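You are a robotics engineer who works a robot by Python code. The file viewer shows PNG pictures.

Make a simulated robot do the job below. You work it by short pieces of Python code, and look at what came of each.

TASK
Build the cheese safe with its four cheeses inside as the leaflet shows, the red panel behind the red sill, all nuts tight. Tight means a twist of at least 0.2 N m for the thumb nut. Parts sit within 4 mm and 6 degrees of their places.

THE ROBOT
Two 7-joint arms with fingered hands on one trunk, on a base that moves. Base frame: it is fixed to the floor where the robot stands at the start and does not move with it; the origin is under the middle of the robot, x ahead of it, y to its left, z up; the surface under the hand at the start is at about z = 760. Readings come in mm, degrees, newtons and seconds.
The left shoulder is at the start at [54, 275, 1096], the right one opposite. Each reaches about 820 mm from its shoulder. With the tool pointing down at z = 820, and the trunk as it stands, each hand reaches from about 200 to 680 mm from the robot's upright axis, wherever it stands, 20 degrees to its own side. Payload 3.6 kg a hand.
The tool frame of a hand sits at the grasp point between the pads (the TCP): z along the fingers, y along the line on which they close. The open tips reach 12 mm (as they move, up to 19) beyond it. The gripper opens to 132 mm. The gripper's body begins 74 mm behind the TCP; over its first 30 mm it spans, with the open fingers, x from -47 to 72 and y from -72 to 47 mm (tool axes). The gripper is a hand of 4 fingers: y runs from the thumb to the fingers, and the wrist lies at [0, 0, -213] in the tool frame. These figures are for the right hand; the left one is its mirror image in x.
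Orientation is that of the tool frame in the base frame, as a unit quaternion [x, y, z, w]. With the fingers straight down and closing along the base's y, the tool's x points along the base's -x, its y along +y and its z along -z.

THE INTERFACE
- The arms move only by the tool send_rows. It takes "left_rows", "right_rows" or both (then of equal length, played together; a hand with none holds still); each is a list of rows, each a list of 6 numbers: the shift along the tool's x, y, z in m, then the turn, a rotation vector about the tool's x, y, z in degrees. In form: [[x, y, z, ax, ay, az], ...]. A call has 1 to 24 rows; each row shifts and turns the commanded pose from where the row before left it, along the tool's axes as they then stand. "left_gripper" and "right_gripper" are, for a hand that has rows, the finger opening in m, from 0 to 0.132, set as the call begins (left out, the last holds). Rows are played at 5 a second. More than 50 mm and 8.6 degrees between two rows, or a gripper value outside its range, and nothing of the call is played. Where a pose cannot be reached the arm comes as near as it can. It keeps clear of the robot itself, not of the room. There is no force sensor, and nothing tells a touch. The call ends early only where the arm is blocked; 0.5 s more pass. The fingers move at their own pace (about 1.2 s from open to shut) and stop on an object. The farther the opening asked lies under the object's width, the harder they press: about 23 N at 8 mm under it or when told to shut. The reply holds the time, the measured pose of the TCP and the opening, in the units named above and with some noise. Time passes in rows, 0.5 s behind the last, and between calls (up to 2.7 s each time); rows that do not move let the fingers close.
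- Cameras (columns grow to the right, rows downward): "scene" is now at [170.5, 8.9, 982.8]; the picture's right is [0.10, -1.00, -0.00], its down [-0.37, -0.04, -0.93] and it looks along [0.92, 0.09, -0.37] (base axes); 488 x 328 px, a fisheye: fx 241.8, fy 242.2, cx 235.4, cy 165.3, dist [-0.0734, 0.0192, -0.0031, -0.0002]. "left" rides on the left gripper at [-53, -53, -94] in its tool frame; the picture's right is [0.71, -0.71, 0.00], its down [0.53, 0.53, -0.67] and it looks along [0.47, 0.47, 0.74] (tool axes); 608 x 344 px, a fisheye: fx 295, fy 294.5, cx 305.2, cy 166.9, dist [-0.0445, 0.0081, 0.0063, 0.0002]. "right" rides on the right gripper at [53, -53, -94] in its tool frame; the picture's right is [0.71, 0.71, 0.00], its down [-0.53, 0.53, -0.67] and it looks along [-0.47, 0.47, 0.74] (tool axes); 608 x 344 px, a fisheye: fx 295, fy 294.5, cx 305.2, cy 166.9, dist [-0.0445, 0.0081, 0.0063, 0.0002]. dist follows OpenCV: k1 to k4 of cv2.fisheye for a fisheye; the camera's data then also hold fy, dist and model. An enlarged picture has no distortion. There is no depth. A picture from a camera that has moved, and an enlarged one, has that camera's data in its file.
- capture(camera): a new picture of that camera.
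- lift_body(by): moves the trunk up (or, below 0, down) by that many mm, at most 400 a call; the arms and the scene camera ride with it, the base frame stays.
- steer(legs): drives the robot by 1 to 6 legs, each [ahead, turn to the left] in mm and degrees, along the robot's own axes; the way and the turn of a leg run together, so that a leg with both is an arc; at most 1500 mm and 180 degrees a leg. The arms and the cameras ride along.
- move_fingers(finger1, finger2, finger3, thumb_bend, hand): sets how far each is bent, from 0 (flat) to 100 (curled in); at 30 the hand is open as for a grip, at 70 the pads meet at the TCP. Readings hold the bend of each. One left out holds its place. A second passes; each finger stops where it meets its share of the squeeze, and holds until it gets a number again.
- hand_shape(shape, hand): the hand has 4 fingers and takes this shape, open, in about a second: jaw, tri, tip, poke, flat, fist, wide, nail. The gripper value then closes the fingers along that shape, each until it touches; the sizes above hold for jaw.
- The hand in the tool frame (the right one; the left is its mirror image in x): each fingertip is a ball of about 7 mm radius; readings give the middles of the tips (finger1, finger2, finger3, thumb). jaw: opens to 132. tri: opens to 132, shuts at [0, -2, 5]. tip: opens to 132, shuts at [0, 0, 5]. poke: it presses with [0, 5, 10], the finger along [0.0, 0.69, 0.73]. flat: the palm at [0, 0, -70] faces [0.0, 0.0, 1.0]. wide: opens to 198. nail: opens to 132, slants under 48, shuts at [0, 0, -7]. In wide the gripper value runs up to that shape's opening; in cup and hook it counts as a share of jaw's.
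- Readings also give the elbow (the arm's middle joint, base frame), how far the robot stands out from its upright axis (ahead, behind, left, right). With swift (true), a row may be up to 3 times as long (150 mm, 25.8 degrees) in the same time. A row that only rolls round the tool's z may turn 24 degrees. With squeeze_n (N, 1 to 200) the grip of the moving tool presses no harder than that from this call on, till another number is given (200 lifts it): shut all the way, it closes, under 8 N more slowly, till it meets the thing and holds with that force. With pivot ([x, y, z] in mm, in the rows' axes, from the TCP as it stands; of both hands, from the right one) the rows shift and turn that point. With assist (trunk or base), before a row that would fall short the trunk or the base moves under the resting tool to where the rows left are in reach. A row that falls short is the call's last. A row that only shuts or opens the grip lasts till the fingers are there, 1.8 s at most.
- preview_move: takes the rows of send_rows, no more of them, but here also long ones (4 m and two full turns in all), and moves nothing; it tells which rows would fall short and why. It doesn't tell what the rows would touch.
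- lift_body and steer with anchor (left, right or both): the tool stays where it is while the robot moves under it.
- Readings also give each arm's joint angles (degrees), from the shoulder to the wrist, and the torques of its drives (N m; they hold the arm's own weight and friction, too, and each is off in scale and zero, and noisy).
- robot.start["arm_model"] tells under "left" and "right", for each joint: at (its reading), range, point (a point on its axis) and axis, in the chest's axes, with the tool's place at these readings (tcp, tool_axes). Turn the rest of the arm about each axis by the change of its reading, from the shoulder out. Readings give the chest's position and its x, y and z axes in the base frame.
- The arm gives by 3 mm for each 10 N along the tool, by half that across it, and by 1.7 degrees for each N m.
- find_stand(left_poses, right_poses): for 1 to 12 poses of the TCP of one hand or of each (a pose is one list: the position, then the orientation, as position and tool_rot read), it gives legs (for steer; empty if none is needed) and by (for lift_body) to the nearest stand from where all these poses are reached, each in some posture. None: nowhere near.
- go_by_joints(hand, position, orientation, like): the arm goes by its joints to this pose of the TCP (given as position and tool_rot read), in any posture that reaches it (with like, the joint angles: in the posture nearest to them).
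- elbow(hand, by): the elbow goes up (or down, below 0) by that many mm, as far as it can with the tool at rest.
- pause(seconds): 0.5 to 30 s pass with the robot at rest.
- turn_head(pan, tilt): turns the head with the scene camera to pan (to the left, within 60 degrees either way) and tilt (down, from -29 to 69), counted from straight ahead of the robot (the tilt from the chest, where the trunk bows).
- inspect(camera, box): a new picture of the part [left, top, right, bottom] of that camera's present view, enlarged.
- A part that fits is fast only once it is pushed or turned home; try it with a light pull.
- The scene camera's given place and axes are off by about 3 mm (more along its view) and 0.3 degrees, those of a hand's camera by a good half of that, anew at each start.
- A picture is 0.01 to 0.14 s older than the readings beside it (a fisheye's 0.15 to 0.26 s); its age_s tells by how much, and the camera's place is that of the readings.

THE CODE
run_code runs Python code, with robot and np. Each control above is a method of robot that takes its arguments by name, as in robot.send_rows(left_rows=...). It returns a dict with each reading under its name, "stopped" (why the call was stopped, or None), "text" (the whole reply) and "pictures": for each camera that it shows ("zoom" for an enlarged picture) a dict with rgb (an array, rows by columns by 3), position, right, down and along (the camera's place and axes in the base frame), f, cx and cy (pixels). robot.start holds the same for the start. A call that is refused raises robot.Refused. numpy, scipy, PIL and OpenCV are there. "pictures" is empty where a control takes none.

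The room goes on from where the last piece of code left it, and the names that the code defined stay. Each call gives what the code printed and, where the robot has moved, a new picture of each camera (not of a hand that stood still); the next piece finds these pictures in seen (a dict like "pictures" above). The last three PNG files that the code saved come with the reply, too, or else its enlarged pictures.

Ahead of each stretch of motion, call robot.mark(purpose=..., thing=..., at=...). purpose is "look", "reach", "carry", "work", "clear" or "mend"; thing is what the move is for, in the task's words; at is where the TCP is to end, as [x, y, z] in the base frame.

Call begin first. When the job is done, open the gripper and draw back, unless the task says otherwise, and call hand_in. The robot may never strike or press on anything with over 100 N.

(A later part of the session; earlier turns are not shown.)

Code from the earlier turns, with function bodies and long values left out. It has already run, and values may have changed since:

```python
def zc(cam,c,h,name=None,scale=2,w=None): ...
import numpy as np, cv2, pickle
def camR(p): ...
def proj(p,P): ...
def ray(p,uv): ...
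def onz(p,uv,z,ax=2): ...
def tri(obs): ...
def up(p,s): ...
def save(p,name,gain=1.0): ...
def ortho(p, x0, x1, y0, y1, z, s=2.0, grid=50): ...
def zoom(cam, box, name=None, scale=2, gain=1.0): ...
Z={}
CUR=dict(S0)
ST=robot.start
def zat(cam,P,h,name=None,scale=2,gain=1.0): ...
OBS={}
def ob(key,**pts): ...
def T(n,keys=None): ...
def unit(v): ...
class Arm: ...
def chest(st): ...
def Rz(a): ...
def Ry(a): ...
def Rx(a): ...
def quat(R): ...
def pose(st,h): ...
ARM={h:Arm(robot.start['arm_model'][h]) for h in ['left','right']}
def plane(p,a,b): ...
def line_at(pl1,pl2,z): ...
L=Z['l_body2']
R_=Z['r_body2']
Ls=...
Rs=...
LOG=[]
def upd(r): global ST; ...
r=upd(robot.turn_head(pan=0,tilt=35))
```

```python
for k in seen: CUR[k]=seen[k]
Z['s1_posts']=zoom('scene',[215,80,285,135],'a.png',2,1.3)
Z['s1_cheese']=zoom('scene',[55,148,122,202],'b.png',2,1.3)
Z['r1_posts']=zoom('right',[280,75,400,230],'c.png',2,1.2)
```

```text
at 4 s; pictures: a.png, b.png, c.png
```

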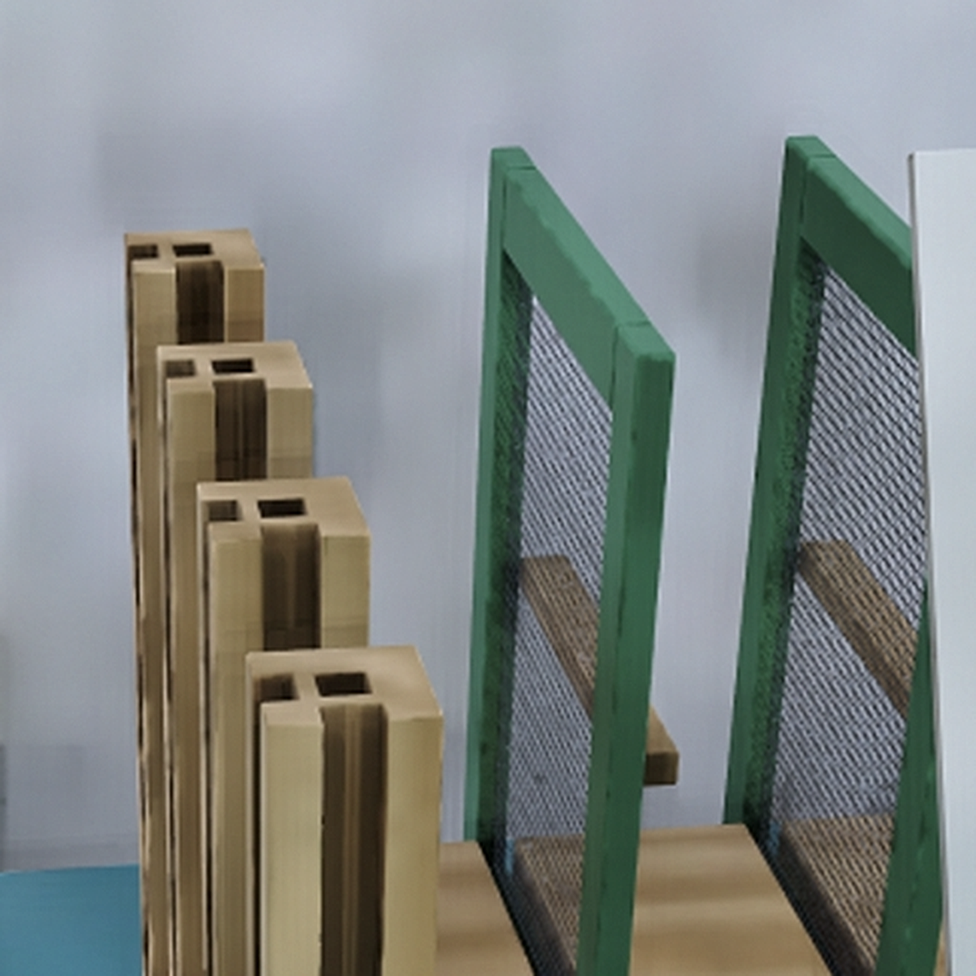

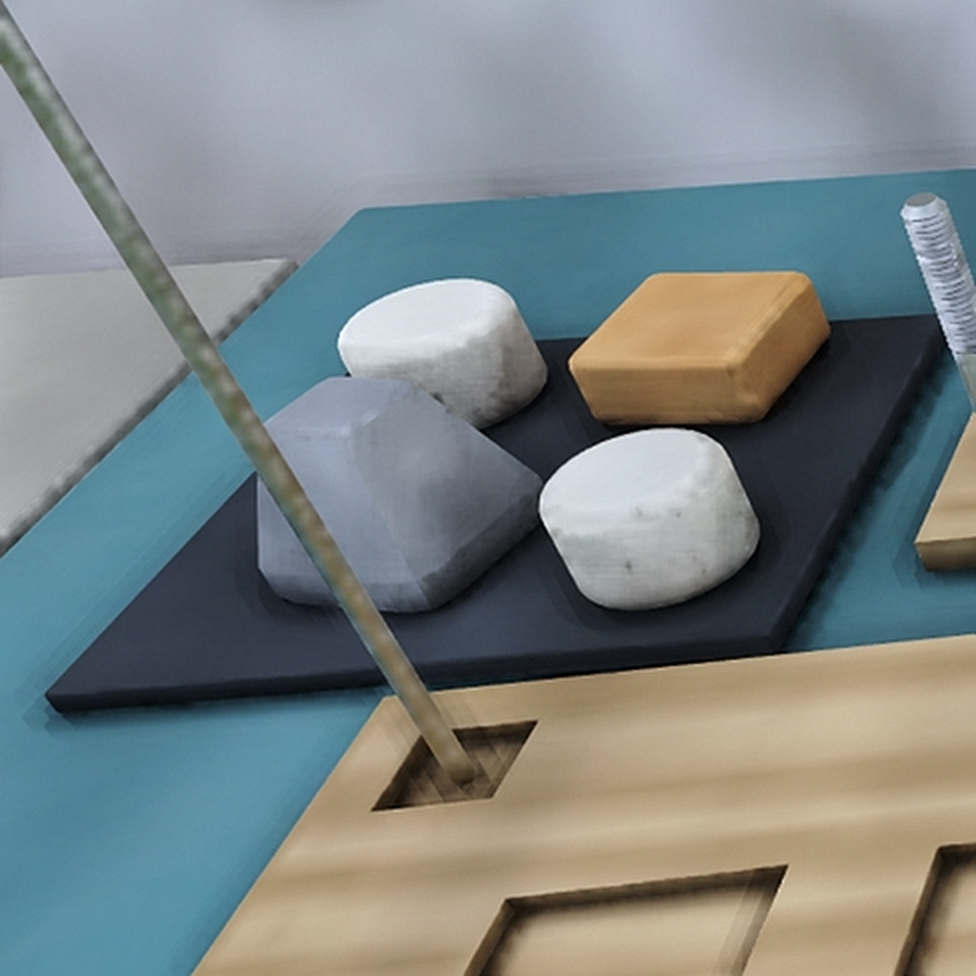

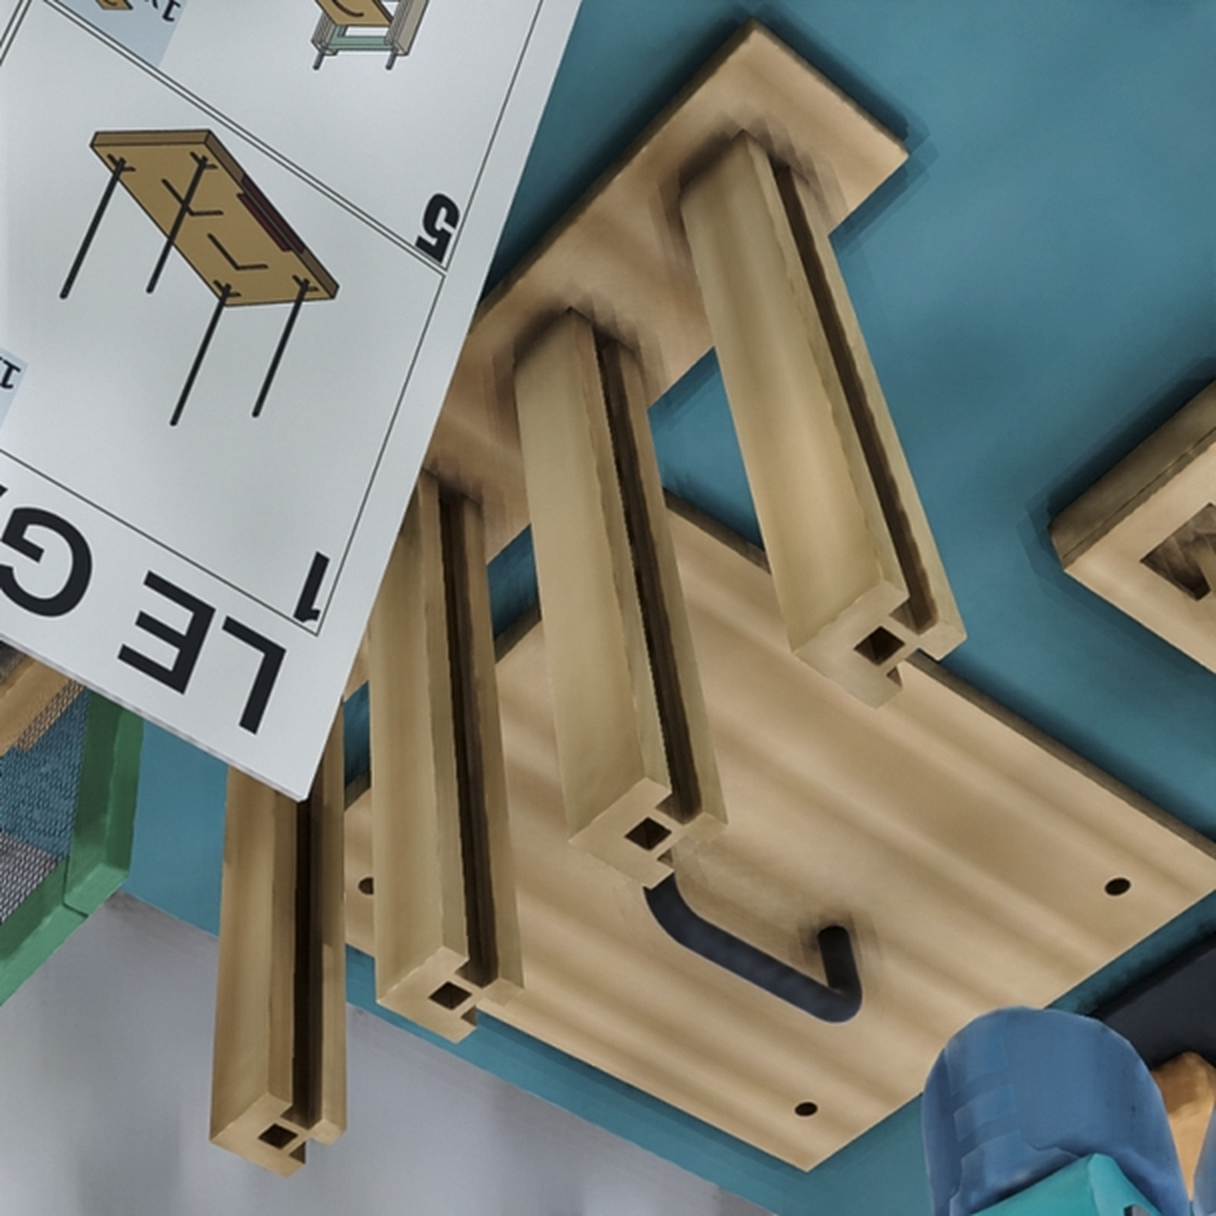

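```python
Z['r1_panels']=zoom('right',[170,110,300,235],'a.png',2,1.3)
Z['s1_bars']=zoom('scene',[390,165,455,240],'b.png',2,1.3)
Z['r1_wide']=zoom('right',[0,0,608,344],'c.png',2,1.1)
```

```text
at 4 s; pictures: a.png, b.png, c.png
```

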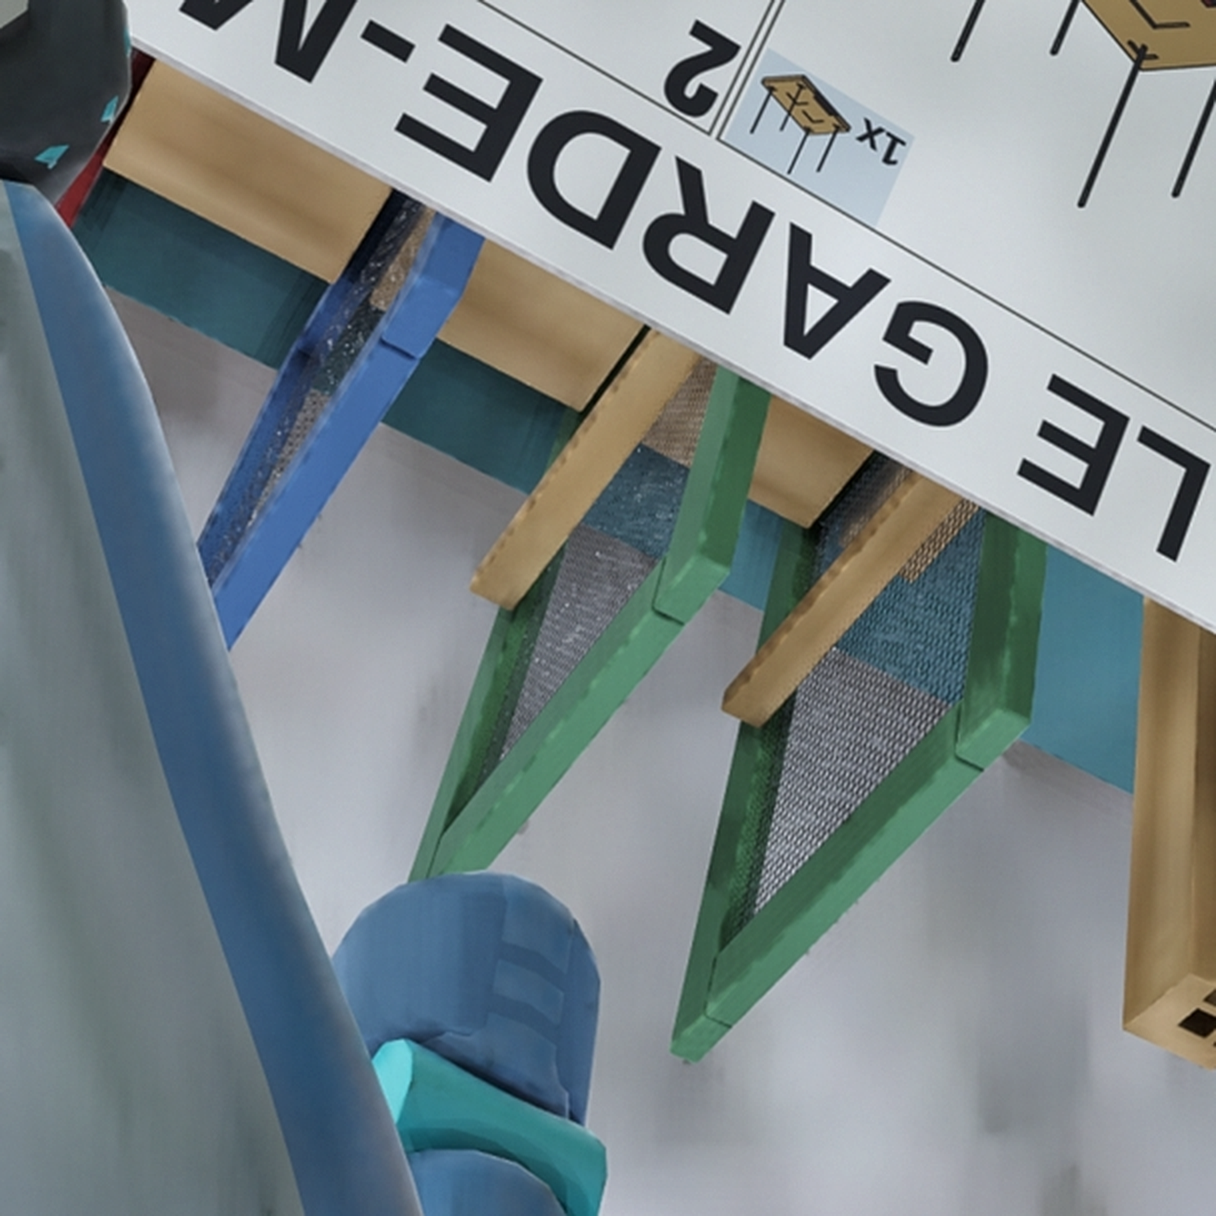

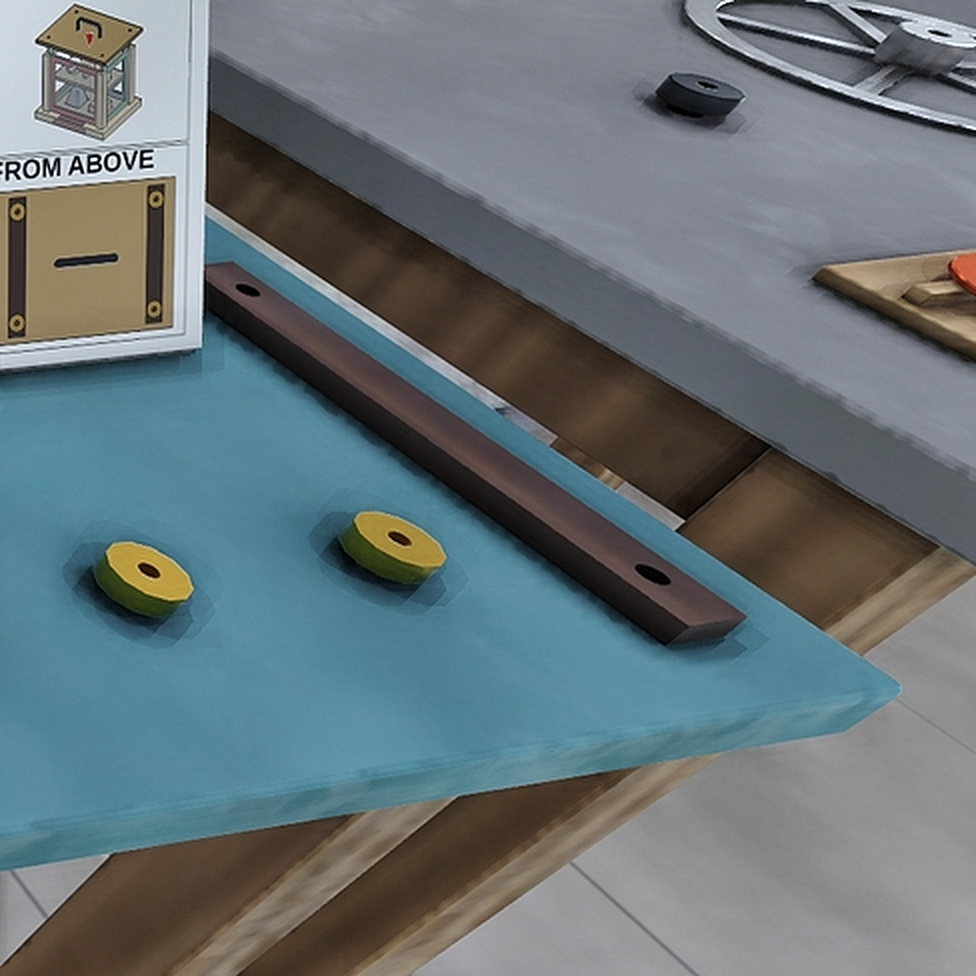

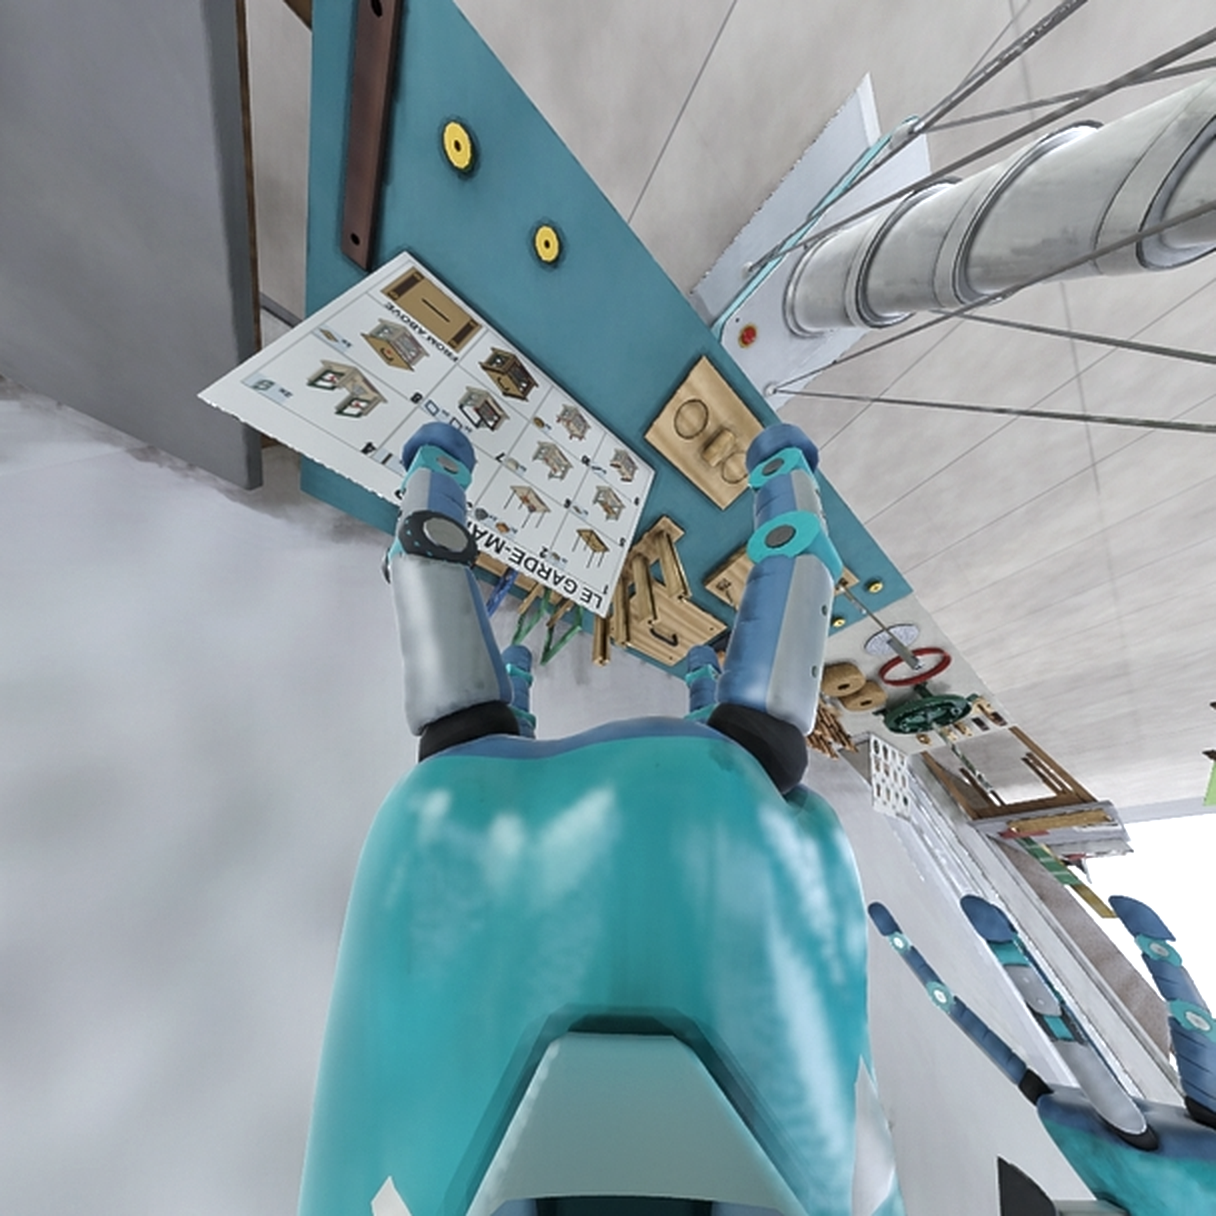

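```python
ob('s1_posts',p1FL=(263,704),p1FR=(442,711),p1BR=(415,646),p1BL=(247,652),p2FL=(211,523),p2FR=(370,532),p2BR=(348,477),p2BL=(198,482),
   p3FL=(167,380),p3FR=(313,388),p3BR=(294,341),p3BL=(158,346),p4FL=(132,263),p4FR=(265,267),p4BR=(248,229),p4BL=(124,233),
   g1FR=(675,356),g1FL=(637,359),g1BL=(492,150),g1BR=(521,147),g2BL=(788,138),g2BR=(815,136),lfTL=(912,153))
ob('r1_posts',p1FR=(887,583),p1FL=(966,636),p1BL=(877,708),p1BR=(792,652),p2FR=(647,778),p2FL=(726,826),p2BL=(650,889),p2BR=(569,843),
   p3FR=(446,947),p3FL=(522,989),p3BL=(457,1043),p3BR=(376,1002),p4FR=(272,1092),p4FL=(347,1131),p4BL=(290,1178),p4BR=(209,1140),lfTL=(302,799))
ob('r1_panels',g1FR=(997,705),g1FL=(1030,725),g1BL=(695,1062),g1BR=(671,1048),g2FR=(695,555),g2FL=(728,570))
TH=10.0
def uv_(P): return Rz(-TH)@np.array(P,float)
def xy_(P): return Rz(TH)@np.array(P,float)
for n in OBS:
    if n[:2] in('p1','p2','p3','p4','g1','lf') and len(OBS[n])>1: X,r=T(n); print(n,X,uv_(X),r)
for uv in [(695,555),(728,570),(420,300),(455,310)]: print(uv,uv_(onz(Z['r1_panels'],uv,965)))
p=Z['s1_bars']
for uv in [(248,290),(653,574),(148,570),(399,539)]: print(uv,onz(p,uv,772),uv_(onz(p,uv,772)))
for uv in [(900,687),(205,215),(200,350)]: print(uv,uv_(onz(p,uv,760)))
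Z['r1_b']=zoom('right',[20,0,140,120],'a.png',2,1.3)
Z['s1_b']=zoom('scene',[270,70,420,110],'b.png',2,1.3)
Z['l1_wide']=zoom('left',[0,0,608,344],'c.png',2,1.2)
```

```text
p1FL [580.21   0.56 973.19] [ 571.49 -100.2   973.19] [3.1 3.1]
p1FR [583.03 -23.99 972.29] [ 570.   -124.86  972.29] [1.27 1.27]
p1BR [608.33 -21.27 970.88] [ 595.4  -126.58  970.88] [1.67 1.67]
p1BL [604.79   3.97 971.33] [ 596.29 -101.11  971.33] [1.82 1.82]
p2FL [649.29   9.37 972.95] [ 641.05 -103.52  972.95] [3.05 3.05]
p2FR [652.2  -15.34 971.54] [ 639.62 -128.36  971.54] [1.51 1.51]
p2BR [677.47 -12.11 971.3 ] [ 665.08 -129.57  971.3 ] [1.37 1.37]
p2BL [674.27  12.91 971.33] [ 666.27 -104.37  971.33] [1.74 1.74]
p3FL [718.24  18.63 972.5 ] [ 710.57 -106.38  972.5 ] [2.95 2.95]
p3FR [720.48  -6.53 971.57] [ 708.4  -131.54  971.57] [1.36 1.36]
p3BR [746.41  -3.38 971.2 ] [ 734.48 -132.94  971.2 ] [1.66 1.66]
p3BL [742.9   21.84 971.34] [ 735.4  -107.49  971.34] [1.75 1.75]
p4FL [786.62  27.79 972.43] [ 779.5  -109.23  972.43] [2.64 2.64]
p4FR [788.46   2.23 971.89] [ 776.87 -134.72  971.89] [1.66 1.66]
p4BR [815.37   5.61 970.99] [ 803.96 -136.06  970.99] [2.01 2.01]
p4BL [811.29  30.98 971.61] [ 804.35 -110.38  971.61] [1.74 1.74]
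g1FR [764.13 -77.2  962.2 ] [ 739.12 -208.72  962.2 ] [1.94 1.94]
g1FL [763.08 -69.37 962.41] [ 739.44 -200.82  962.41] [1.36 1.36]
g1BL [904.16 -49.35 962.61] [ 881.86 -205.6   962.61] [1.78 1.78]
g1BR [903.81 -56.26 963.  ] [ 880.31 -212.35  963.  ] [2.27 2.27]
lfTL [ 672.94 -100.45 1025.79] [ 645.28 -215.78 1025.79] [1.58 1.58]
(695, 555) [ 732.64 -279.69  965.  ]
(728, 570) [ 732.52 -272.8   965.  ]
(420, 300) [ 706.09 -345.61  965.  ]
(455, 310) [ 704.62 -339.78  965.  ]
(248, 290) [ 617.19 -578.41  772.  ] [ 507.37 -676.8   772.  ]
(653, 574) [ 459.   -602.21  772.  ] [ 347.46 -672.77  772.  ]
(148, 570) [ 460.78 -417.62  772.  ] [ 381.26 -491.29  772.  ]
(399, 539) [ 474.71 -522.68  772.  ] [ 376.73 -597.17  772.  ]
(900, 687) [ 300.6  -720.67  760.  ]
(205, 215) [ 571.98 -730.89  760.  ]
(200, 350) [ 486.5  -635.28  760.  ]
at 4 s; pictures: a.png, b.png, c.png
```

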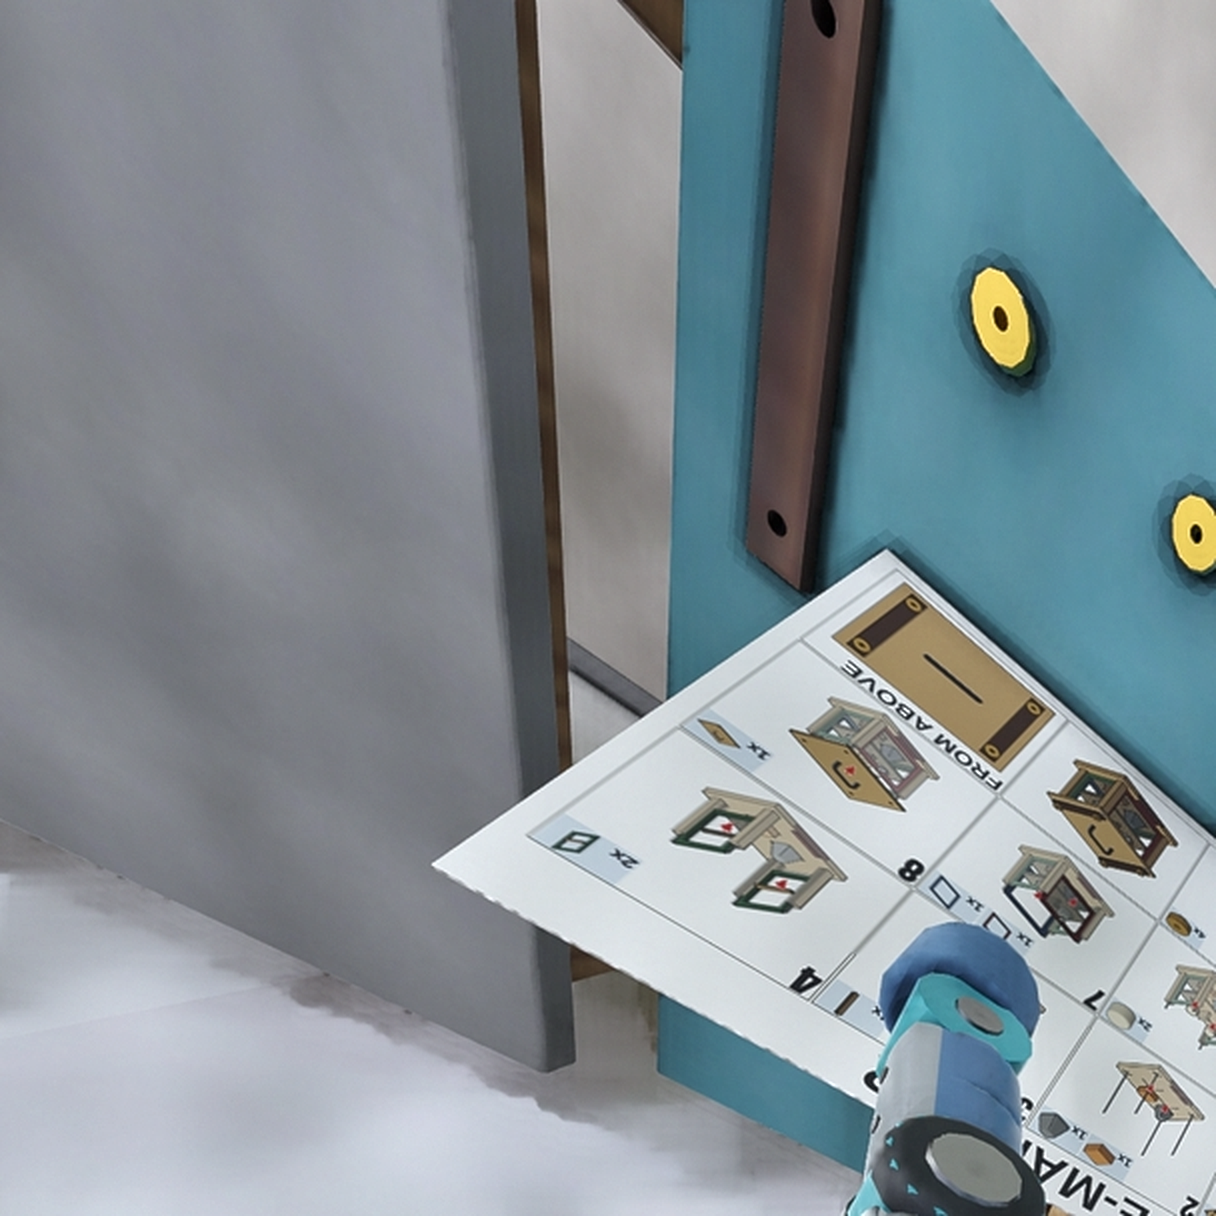

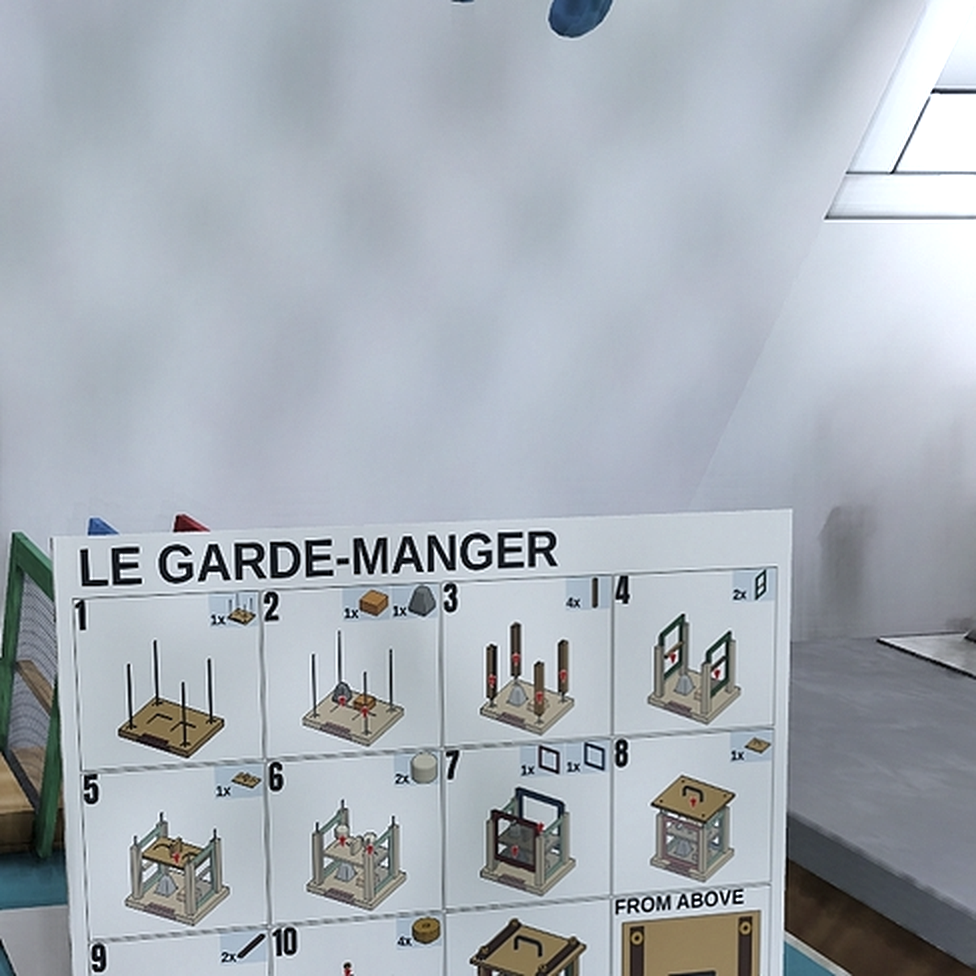

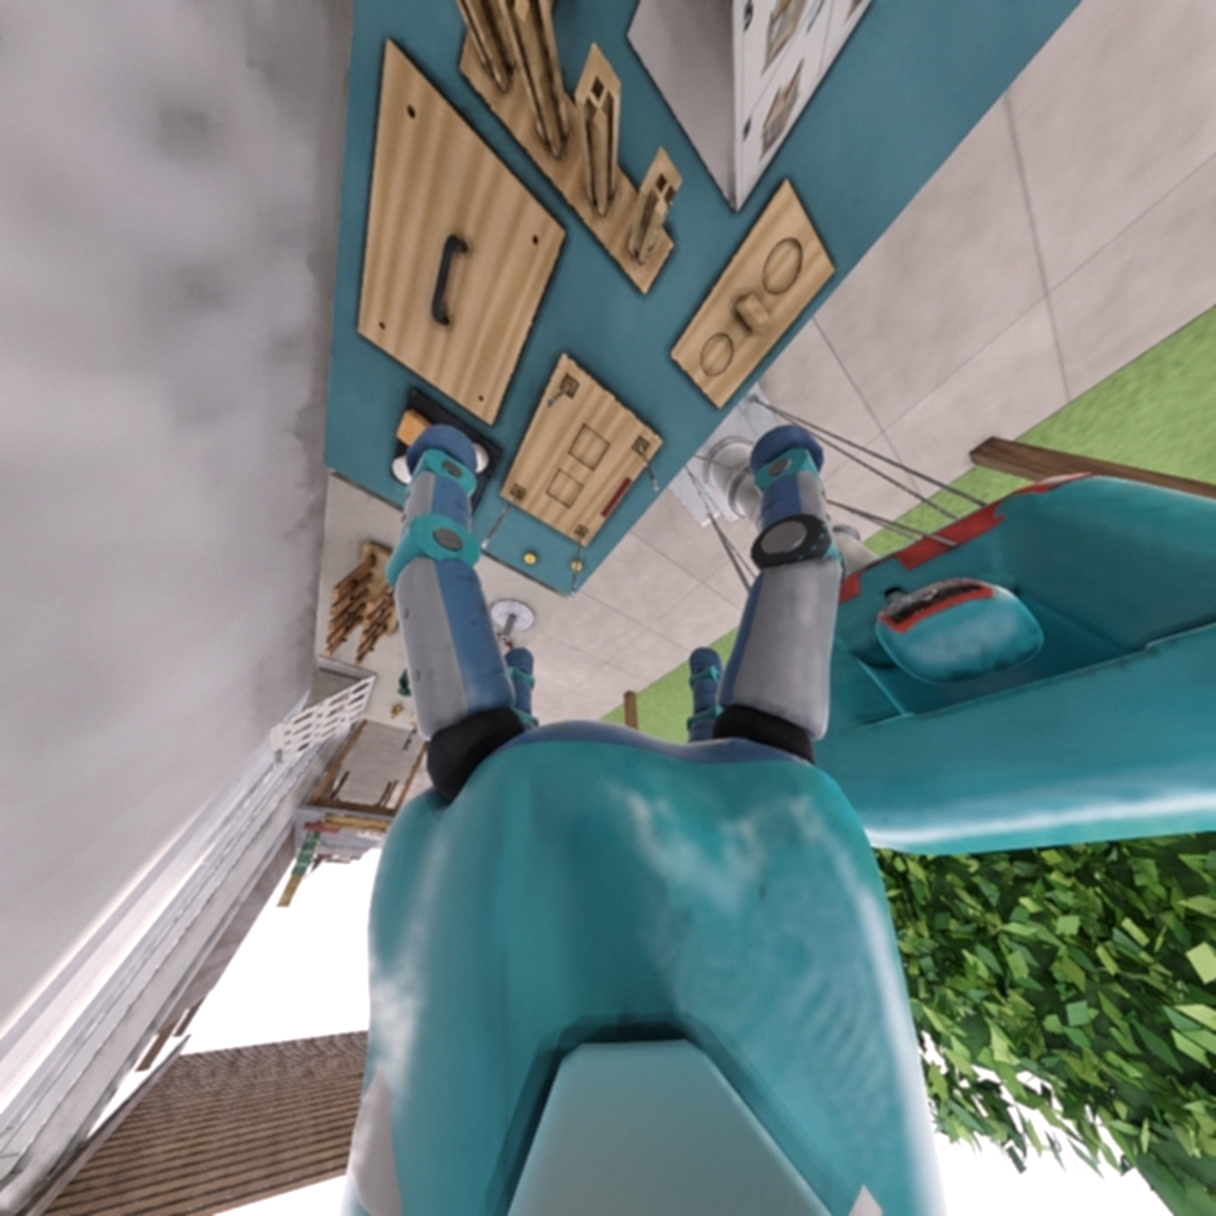

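```python
for i in range(3):
    r=robot.capture(camera='right'); p=r['pictures']['right']; print(p['position'],np.round(p['along']*100,2),r.get('clock'),list(r.keys()))
# strut feet
print('FR foot',tri([(Z['r_body2'],(510,406)),(Z['r1_wide'],(751,268))]))
print('FL foot',[onz(Z['r1_wide'],(773,390),z) for z in (100,130,160)])
Z['r1_body']=zoom('right',[440,0,608,200],'a.png',2)
Z['l1_cheese']=zoom('left',[115,0,215,85],'b.png',2,1.2)
save(Z['s0_cheese'],'c.png',1.2)
```

```text
[ 473.2 -294.6 1314.2] [ 47.07  47.34 -74.46] None ['stopped', 'text', 'taken', 'pictures']
[ 473.2 -294.6 1314.2] [ 47.07  47.34 -74.46] None ['stopped', 'text', 'taken', 'pictures']
[ 473.2 -294.6 1314.2] [ 47.07  47.34 -74.46] None ['stopped', 'text', 'taken', 'pictures']
FR foot (array([  97.58, -150.71,  192.63]), array([0.3, 0.3]))
FL foot [array([139.17, 168.09, 100.  ]), array([147.42, 156.66, 130.  ]), array([155.67, 145.23, 160.  ])]
at 4 s; pictures: a.png, b.png, c.png
```

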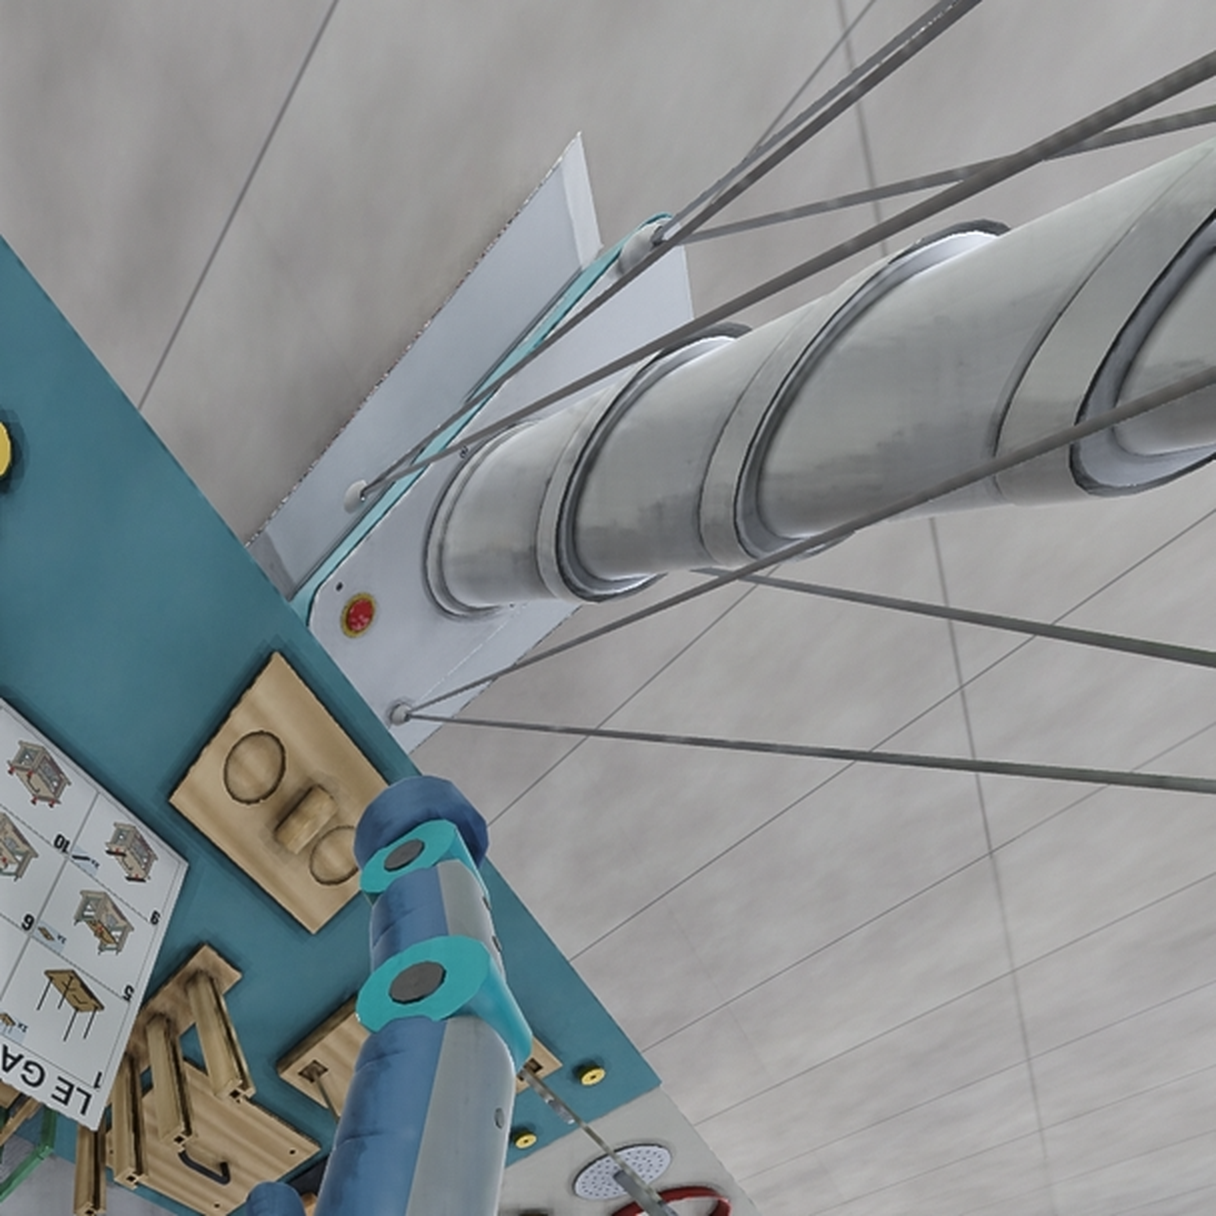

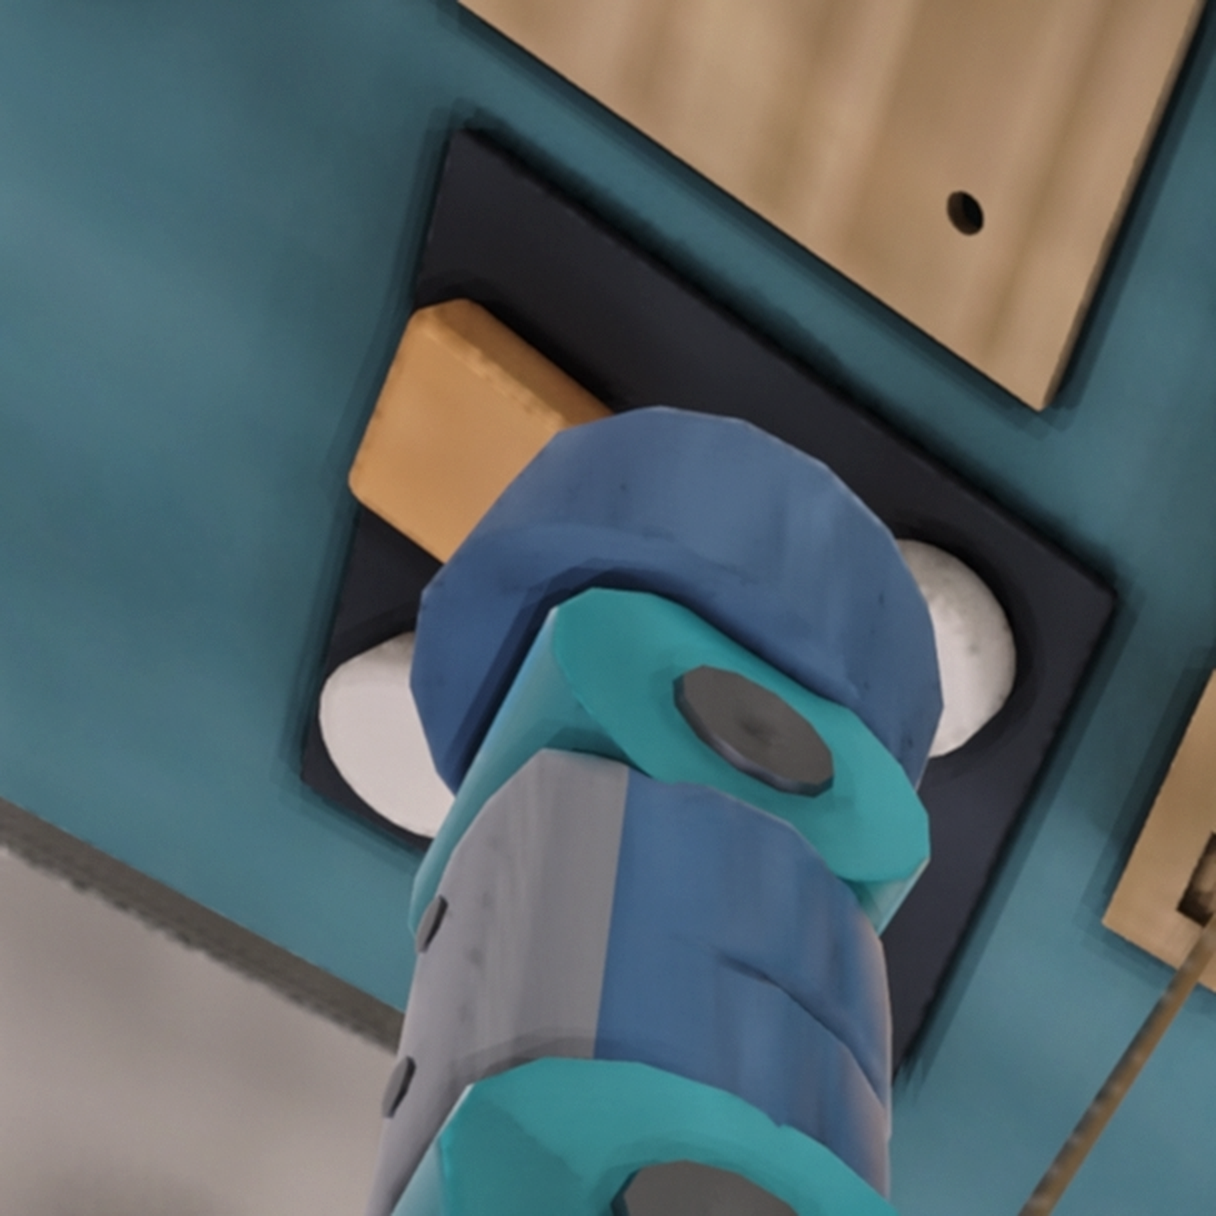

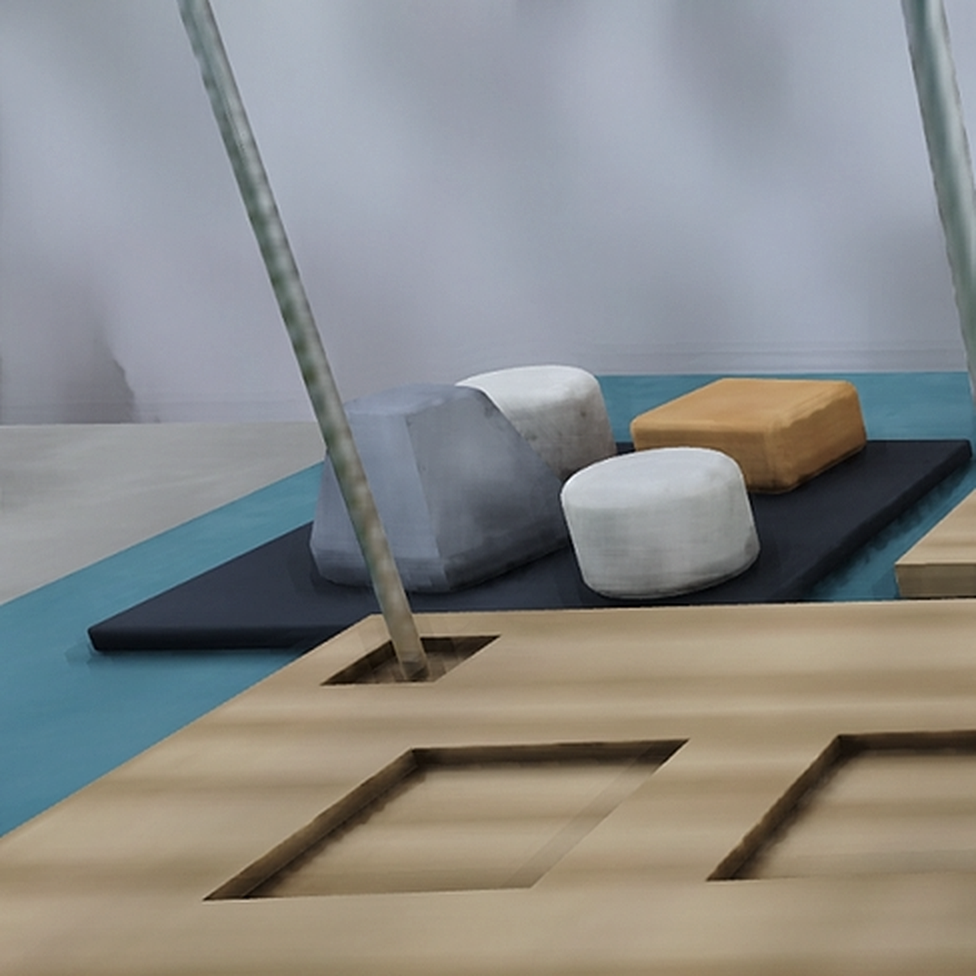

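```python
def skel(st,h,q=None):
    c,Rc=chest(st); p,R,pts,axs=ARM[h].fk(st[h+'_joint angles'] if q is None else q,True)
    return c+pts@Rc.T, c+Rc@p, Rc@R
def draw(p,segs,color=(255,0,0),img=None,n=12,th=1):
    im=p['rgb'].copy() if img is None else img
    for a,b in segs:
        P=np.linspace(a,b,n); uv=proj(p,P); fr=((P-p['position'])@camR(p))[:,2]>1
        for i in range(n-1):
            if fr[i] and fr[i+1] and np.abs(uv[i:i+2]).max()<1e4: cv2.line(im,tuple(np.round(uv[i]*16).astype(int)),tuple(np.round(uv[i+1]*16).astype(int)),color,th,cv2.LINE_AA,4)
    return im
def circ(c,n,r,k=24):
    n=unit(n); a=unit(np.cross(n,[1,.1,.05])); b=np.cross(n,a); t=np.linspace(0,2*np.pi,k+1)
    P=np.array(c)+r*(np.outer(np.cos(t),a)+np.outer(np.sin(t),b)); return list(zip(P[:-1],P[1:]))
w=Z['s0_wide']; im=w['rgb'].copy()
for h in ['left','right']:
    pts,p,R=skel(robot.start,h)
    im=draw(w,[(pts[3],pts[5]),(pts[5],p)],(255,0,0),im)
    for f in (0.3,0.6,0.8,1.0):
        im=draw(w,circ(pts[3]+f*(pts[5]-pts[3]),pts[5]-pts[3],50),(255,255,0),im,2)
    for zz in (-213,-160,-110,-74):
        im=draw(w,circ(p+R[:,2]*zz,R[:,2],40),(255,0,255),im,2)
save(im,'a.png',1.2)
Z['s1_wide']=zoom('scene',[0,30,200,270],'b.png',2,1.2)
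```

```text
at 4 s; pictures: a.png, b.png
```

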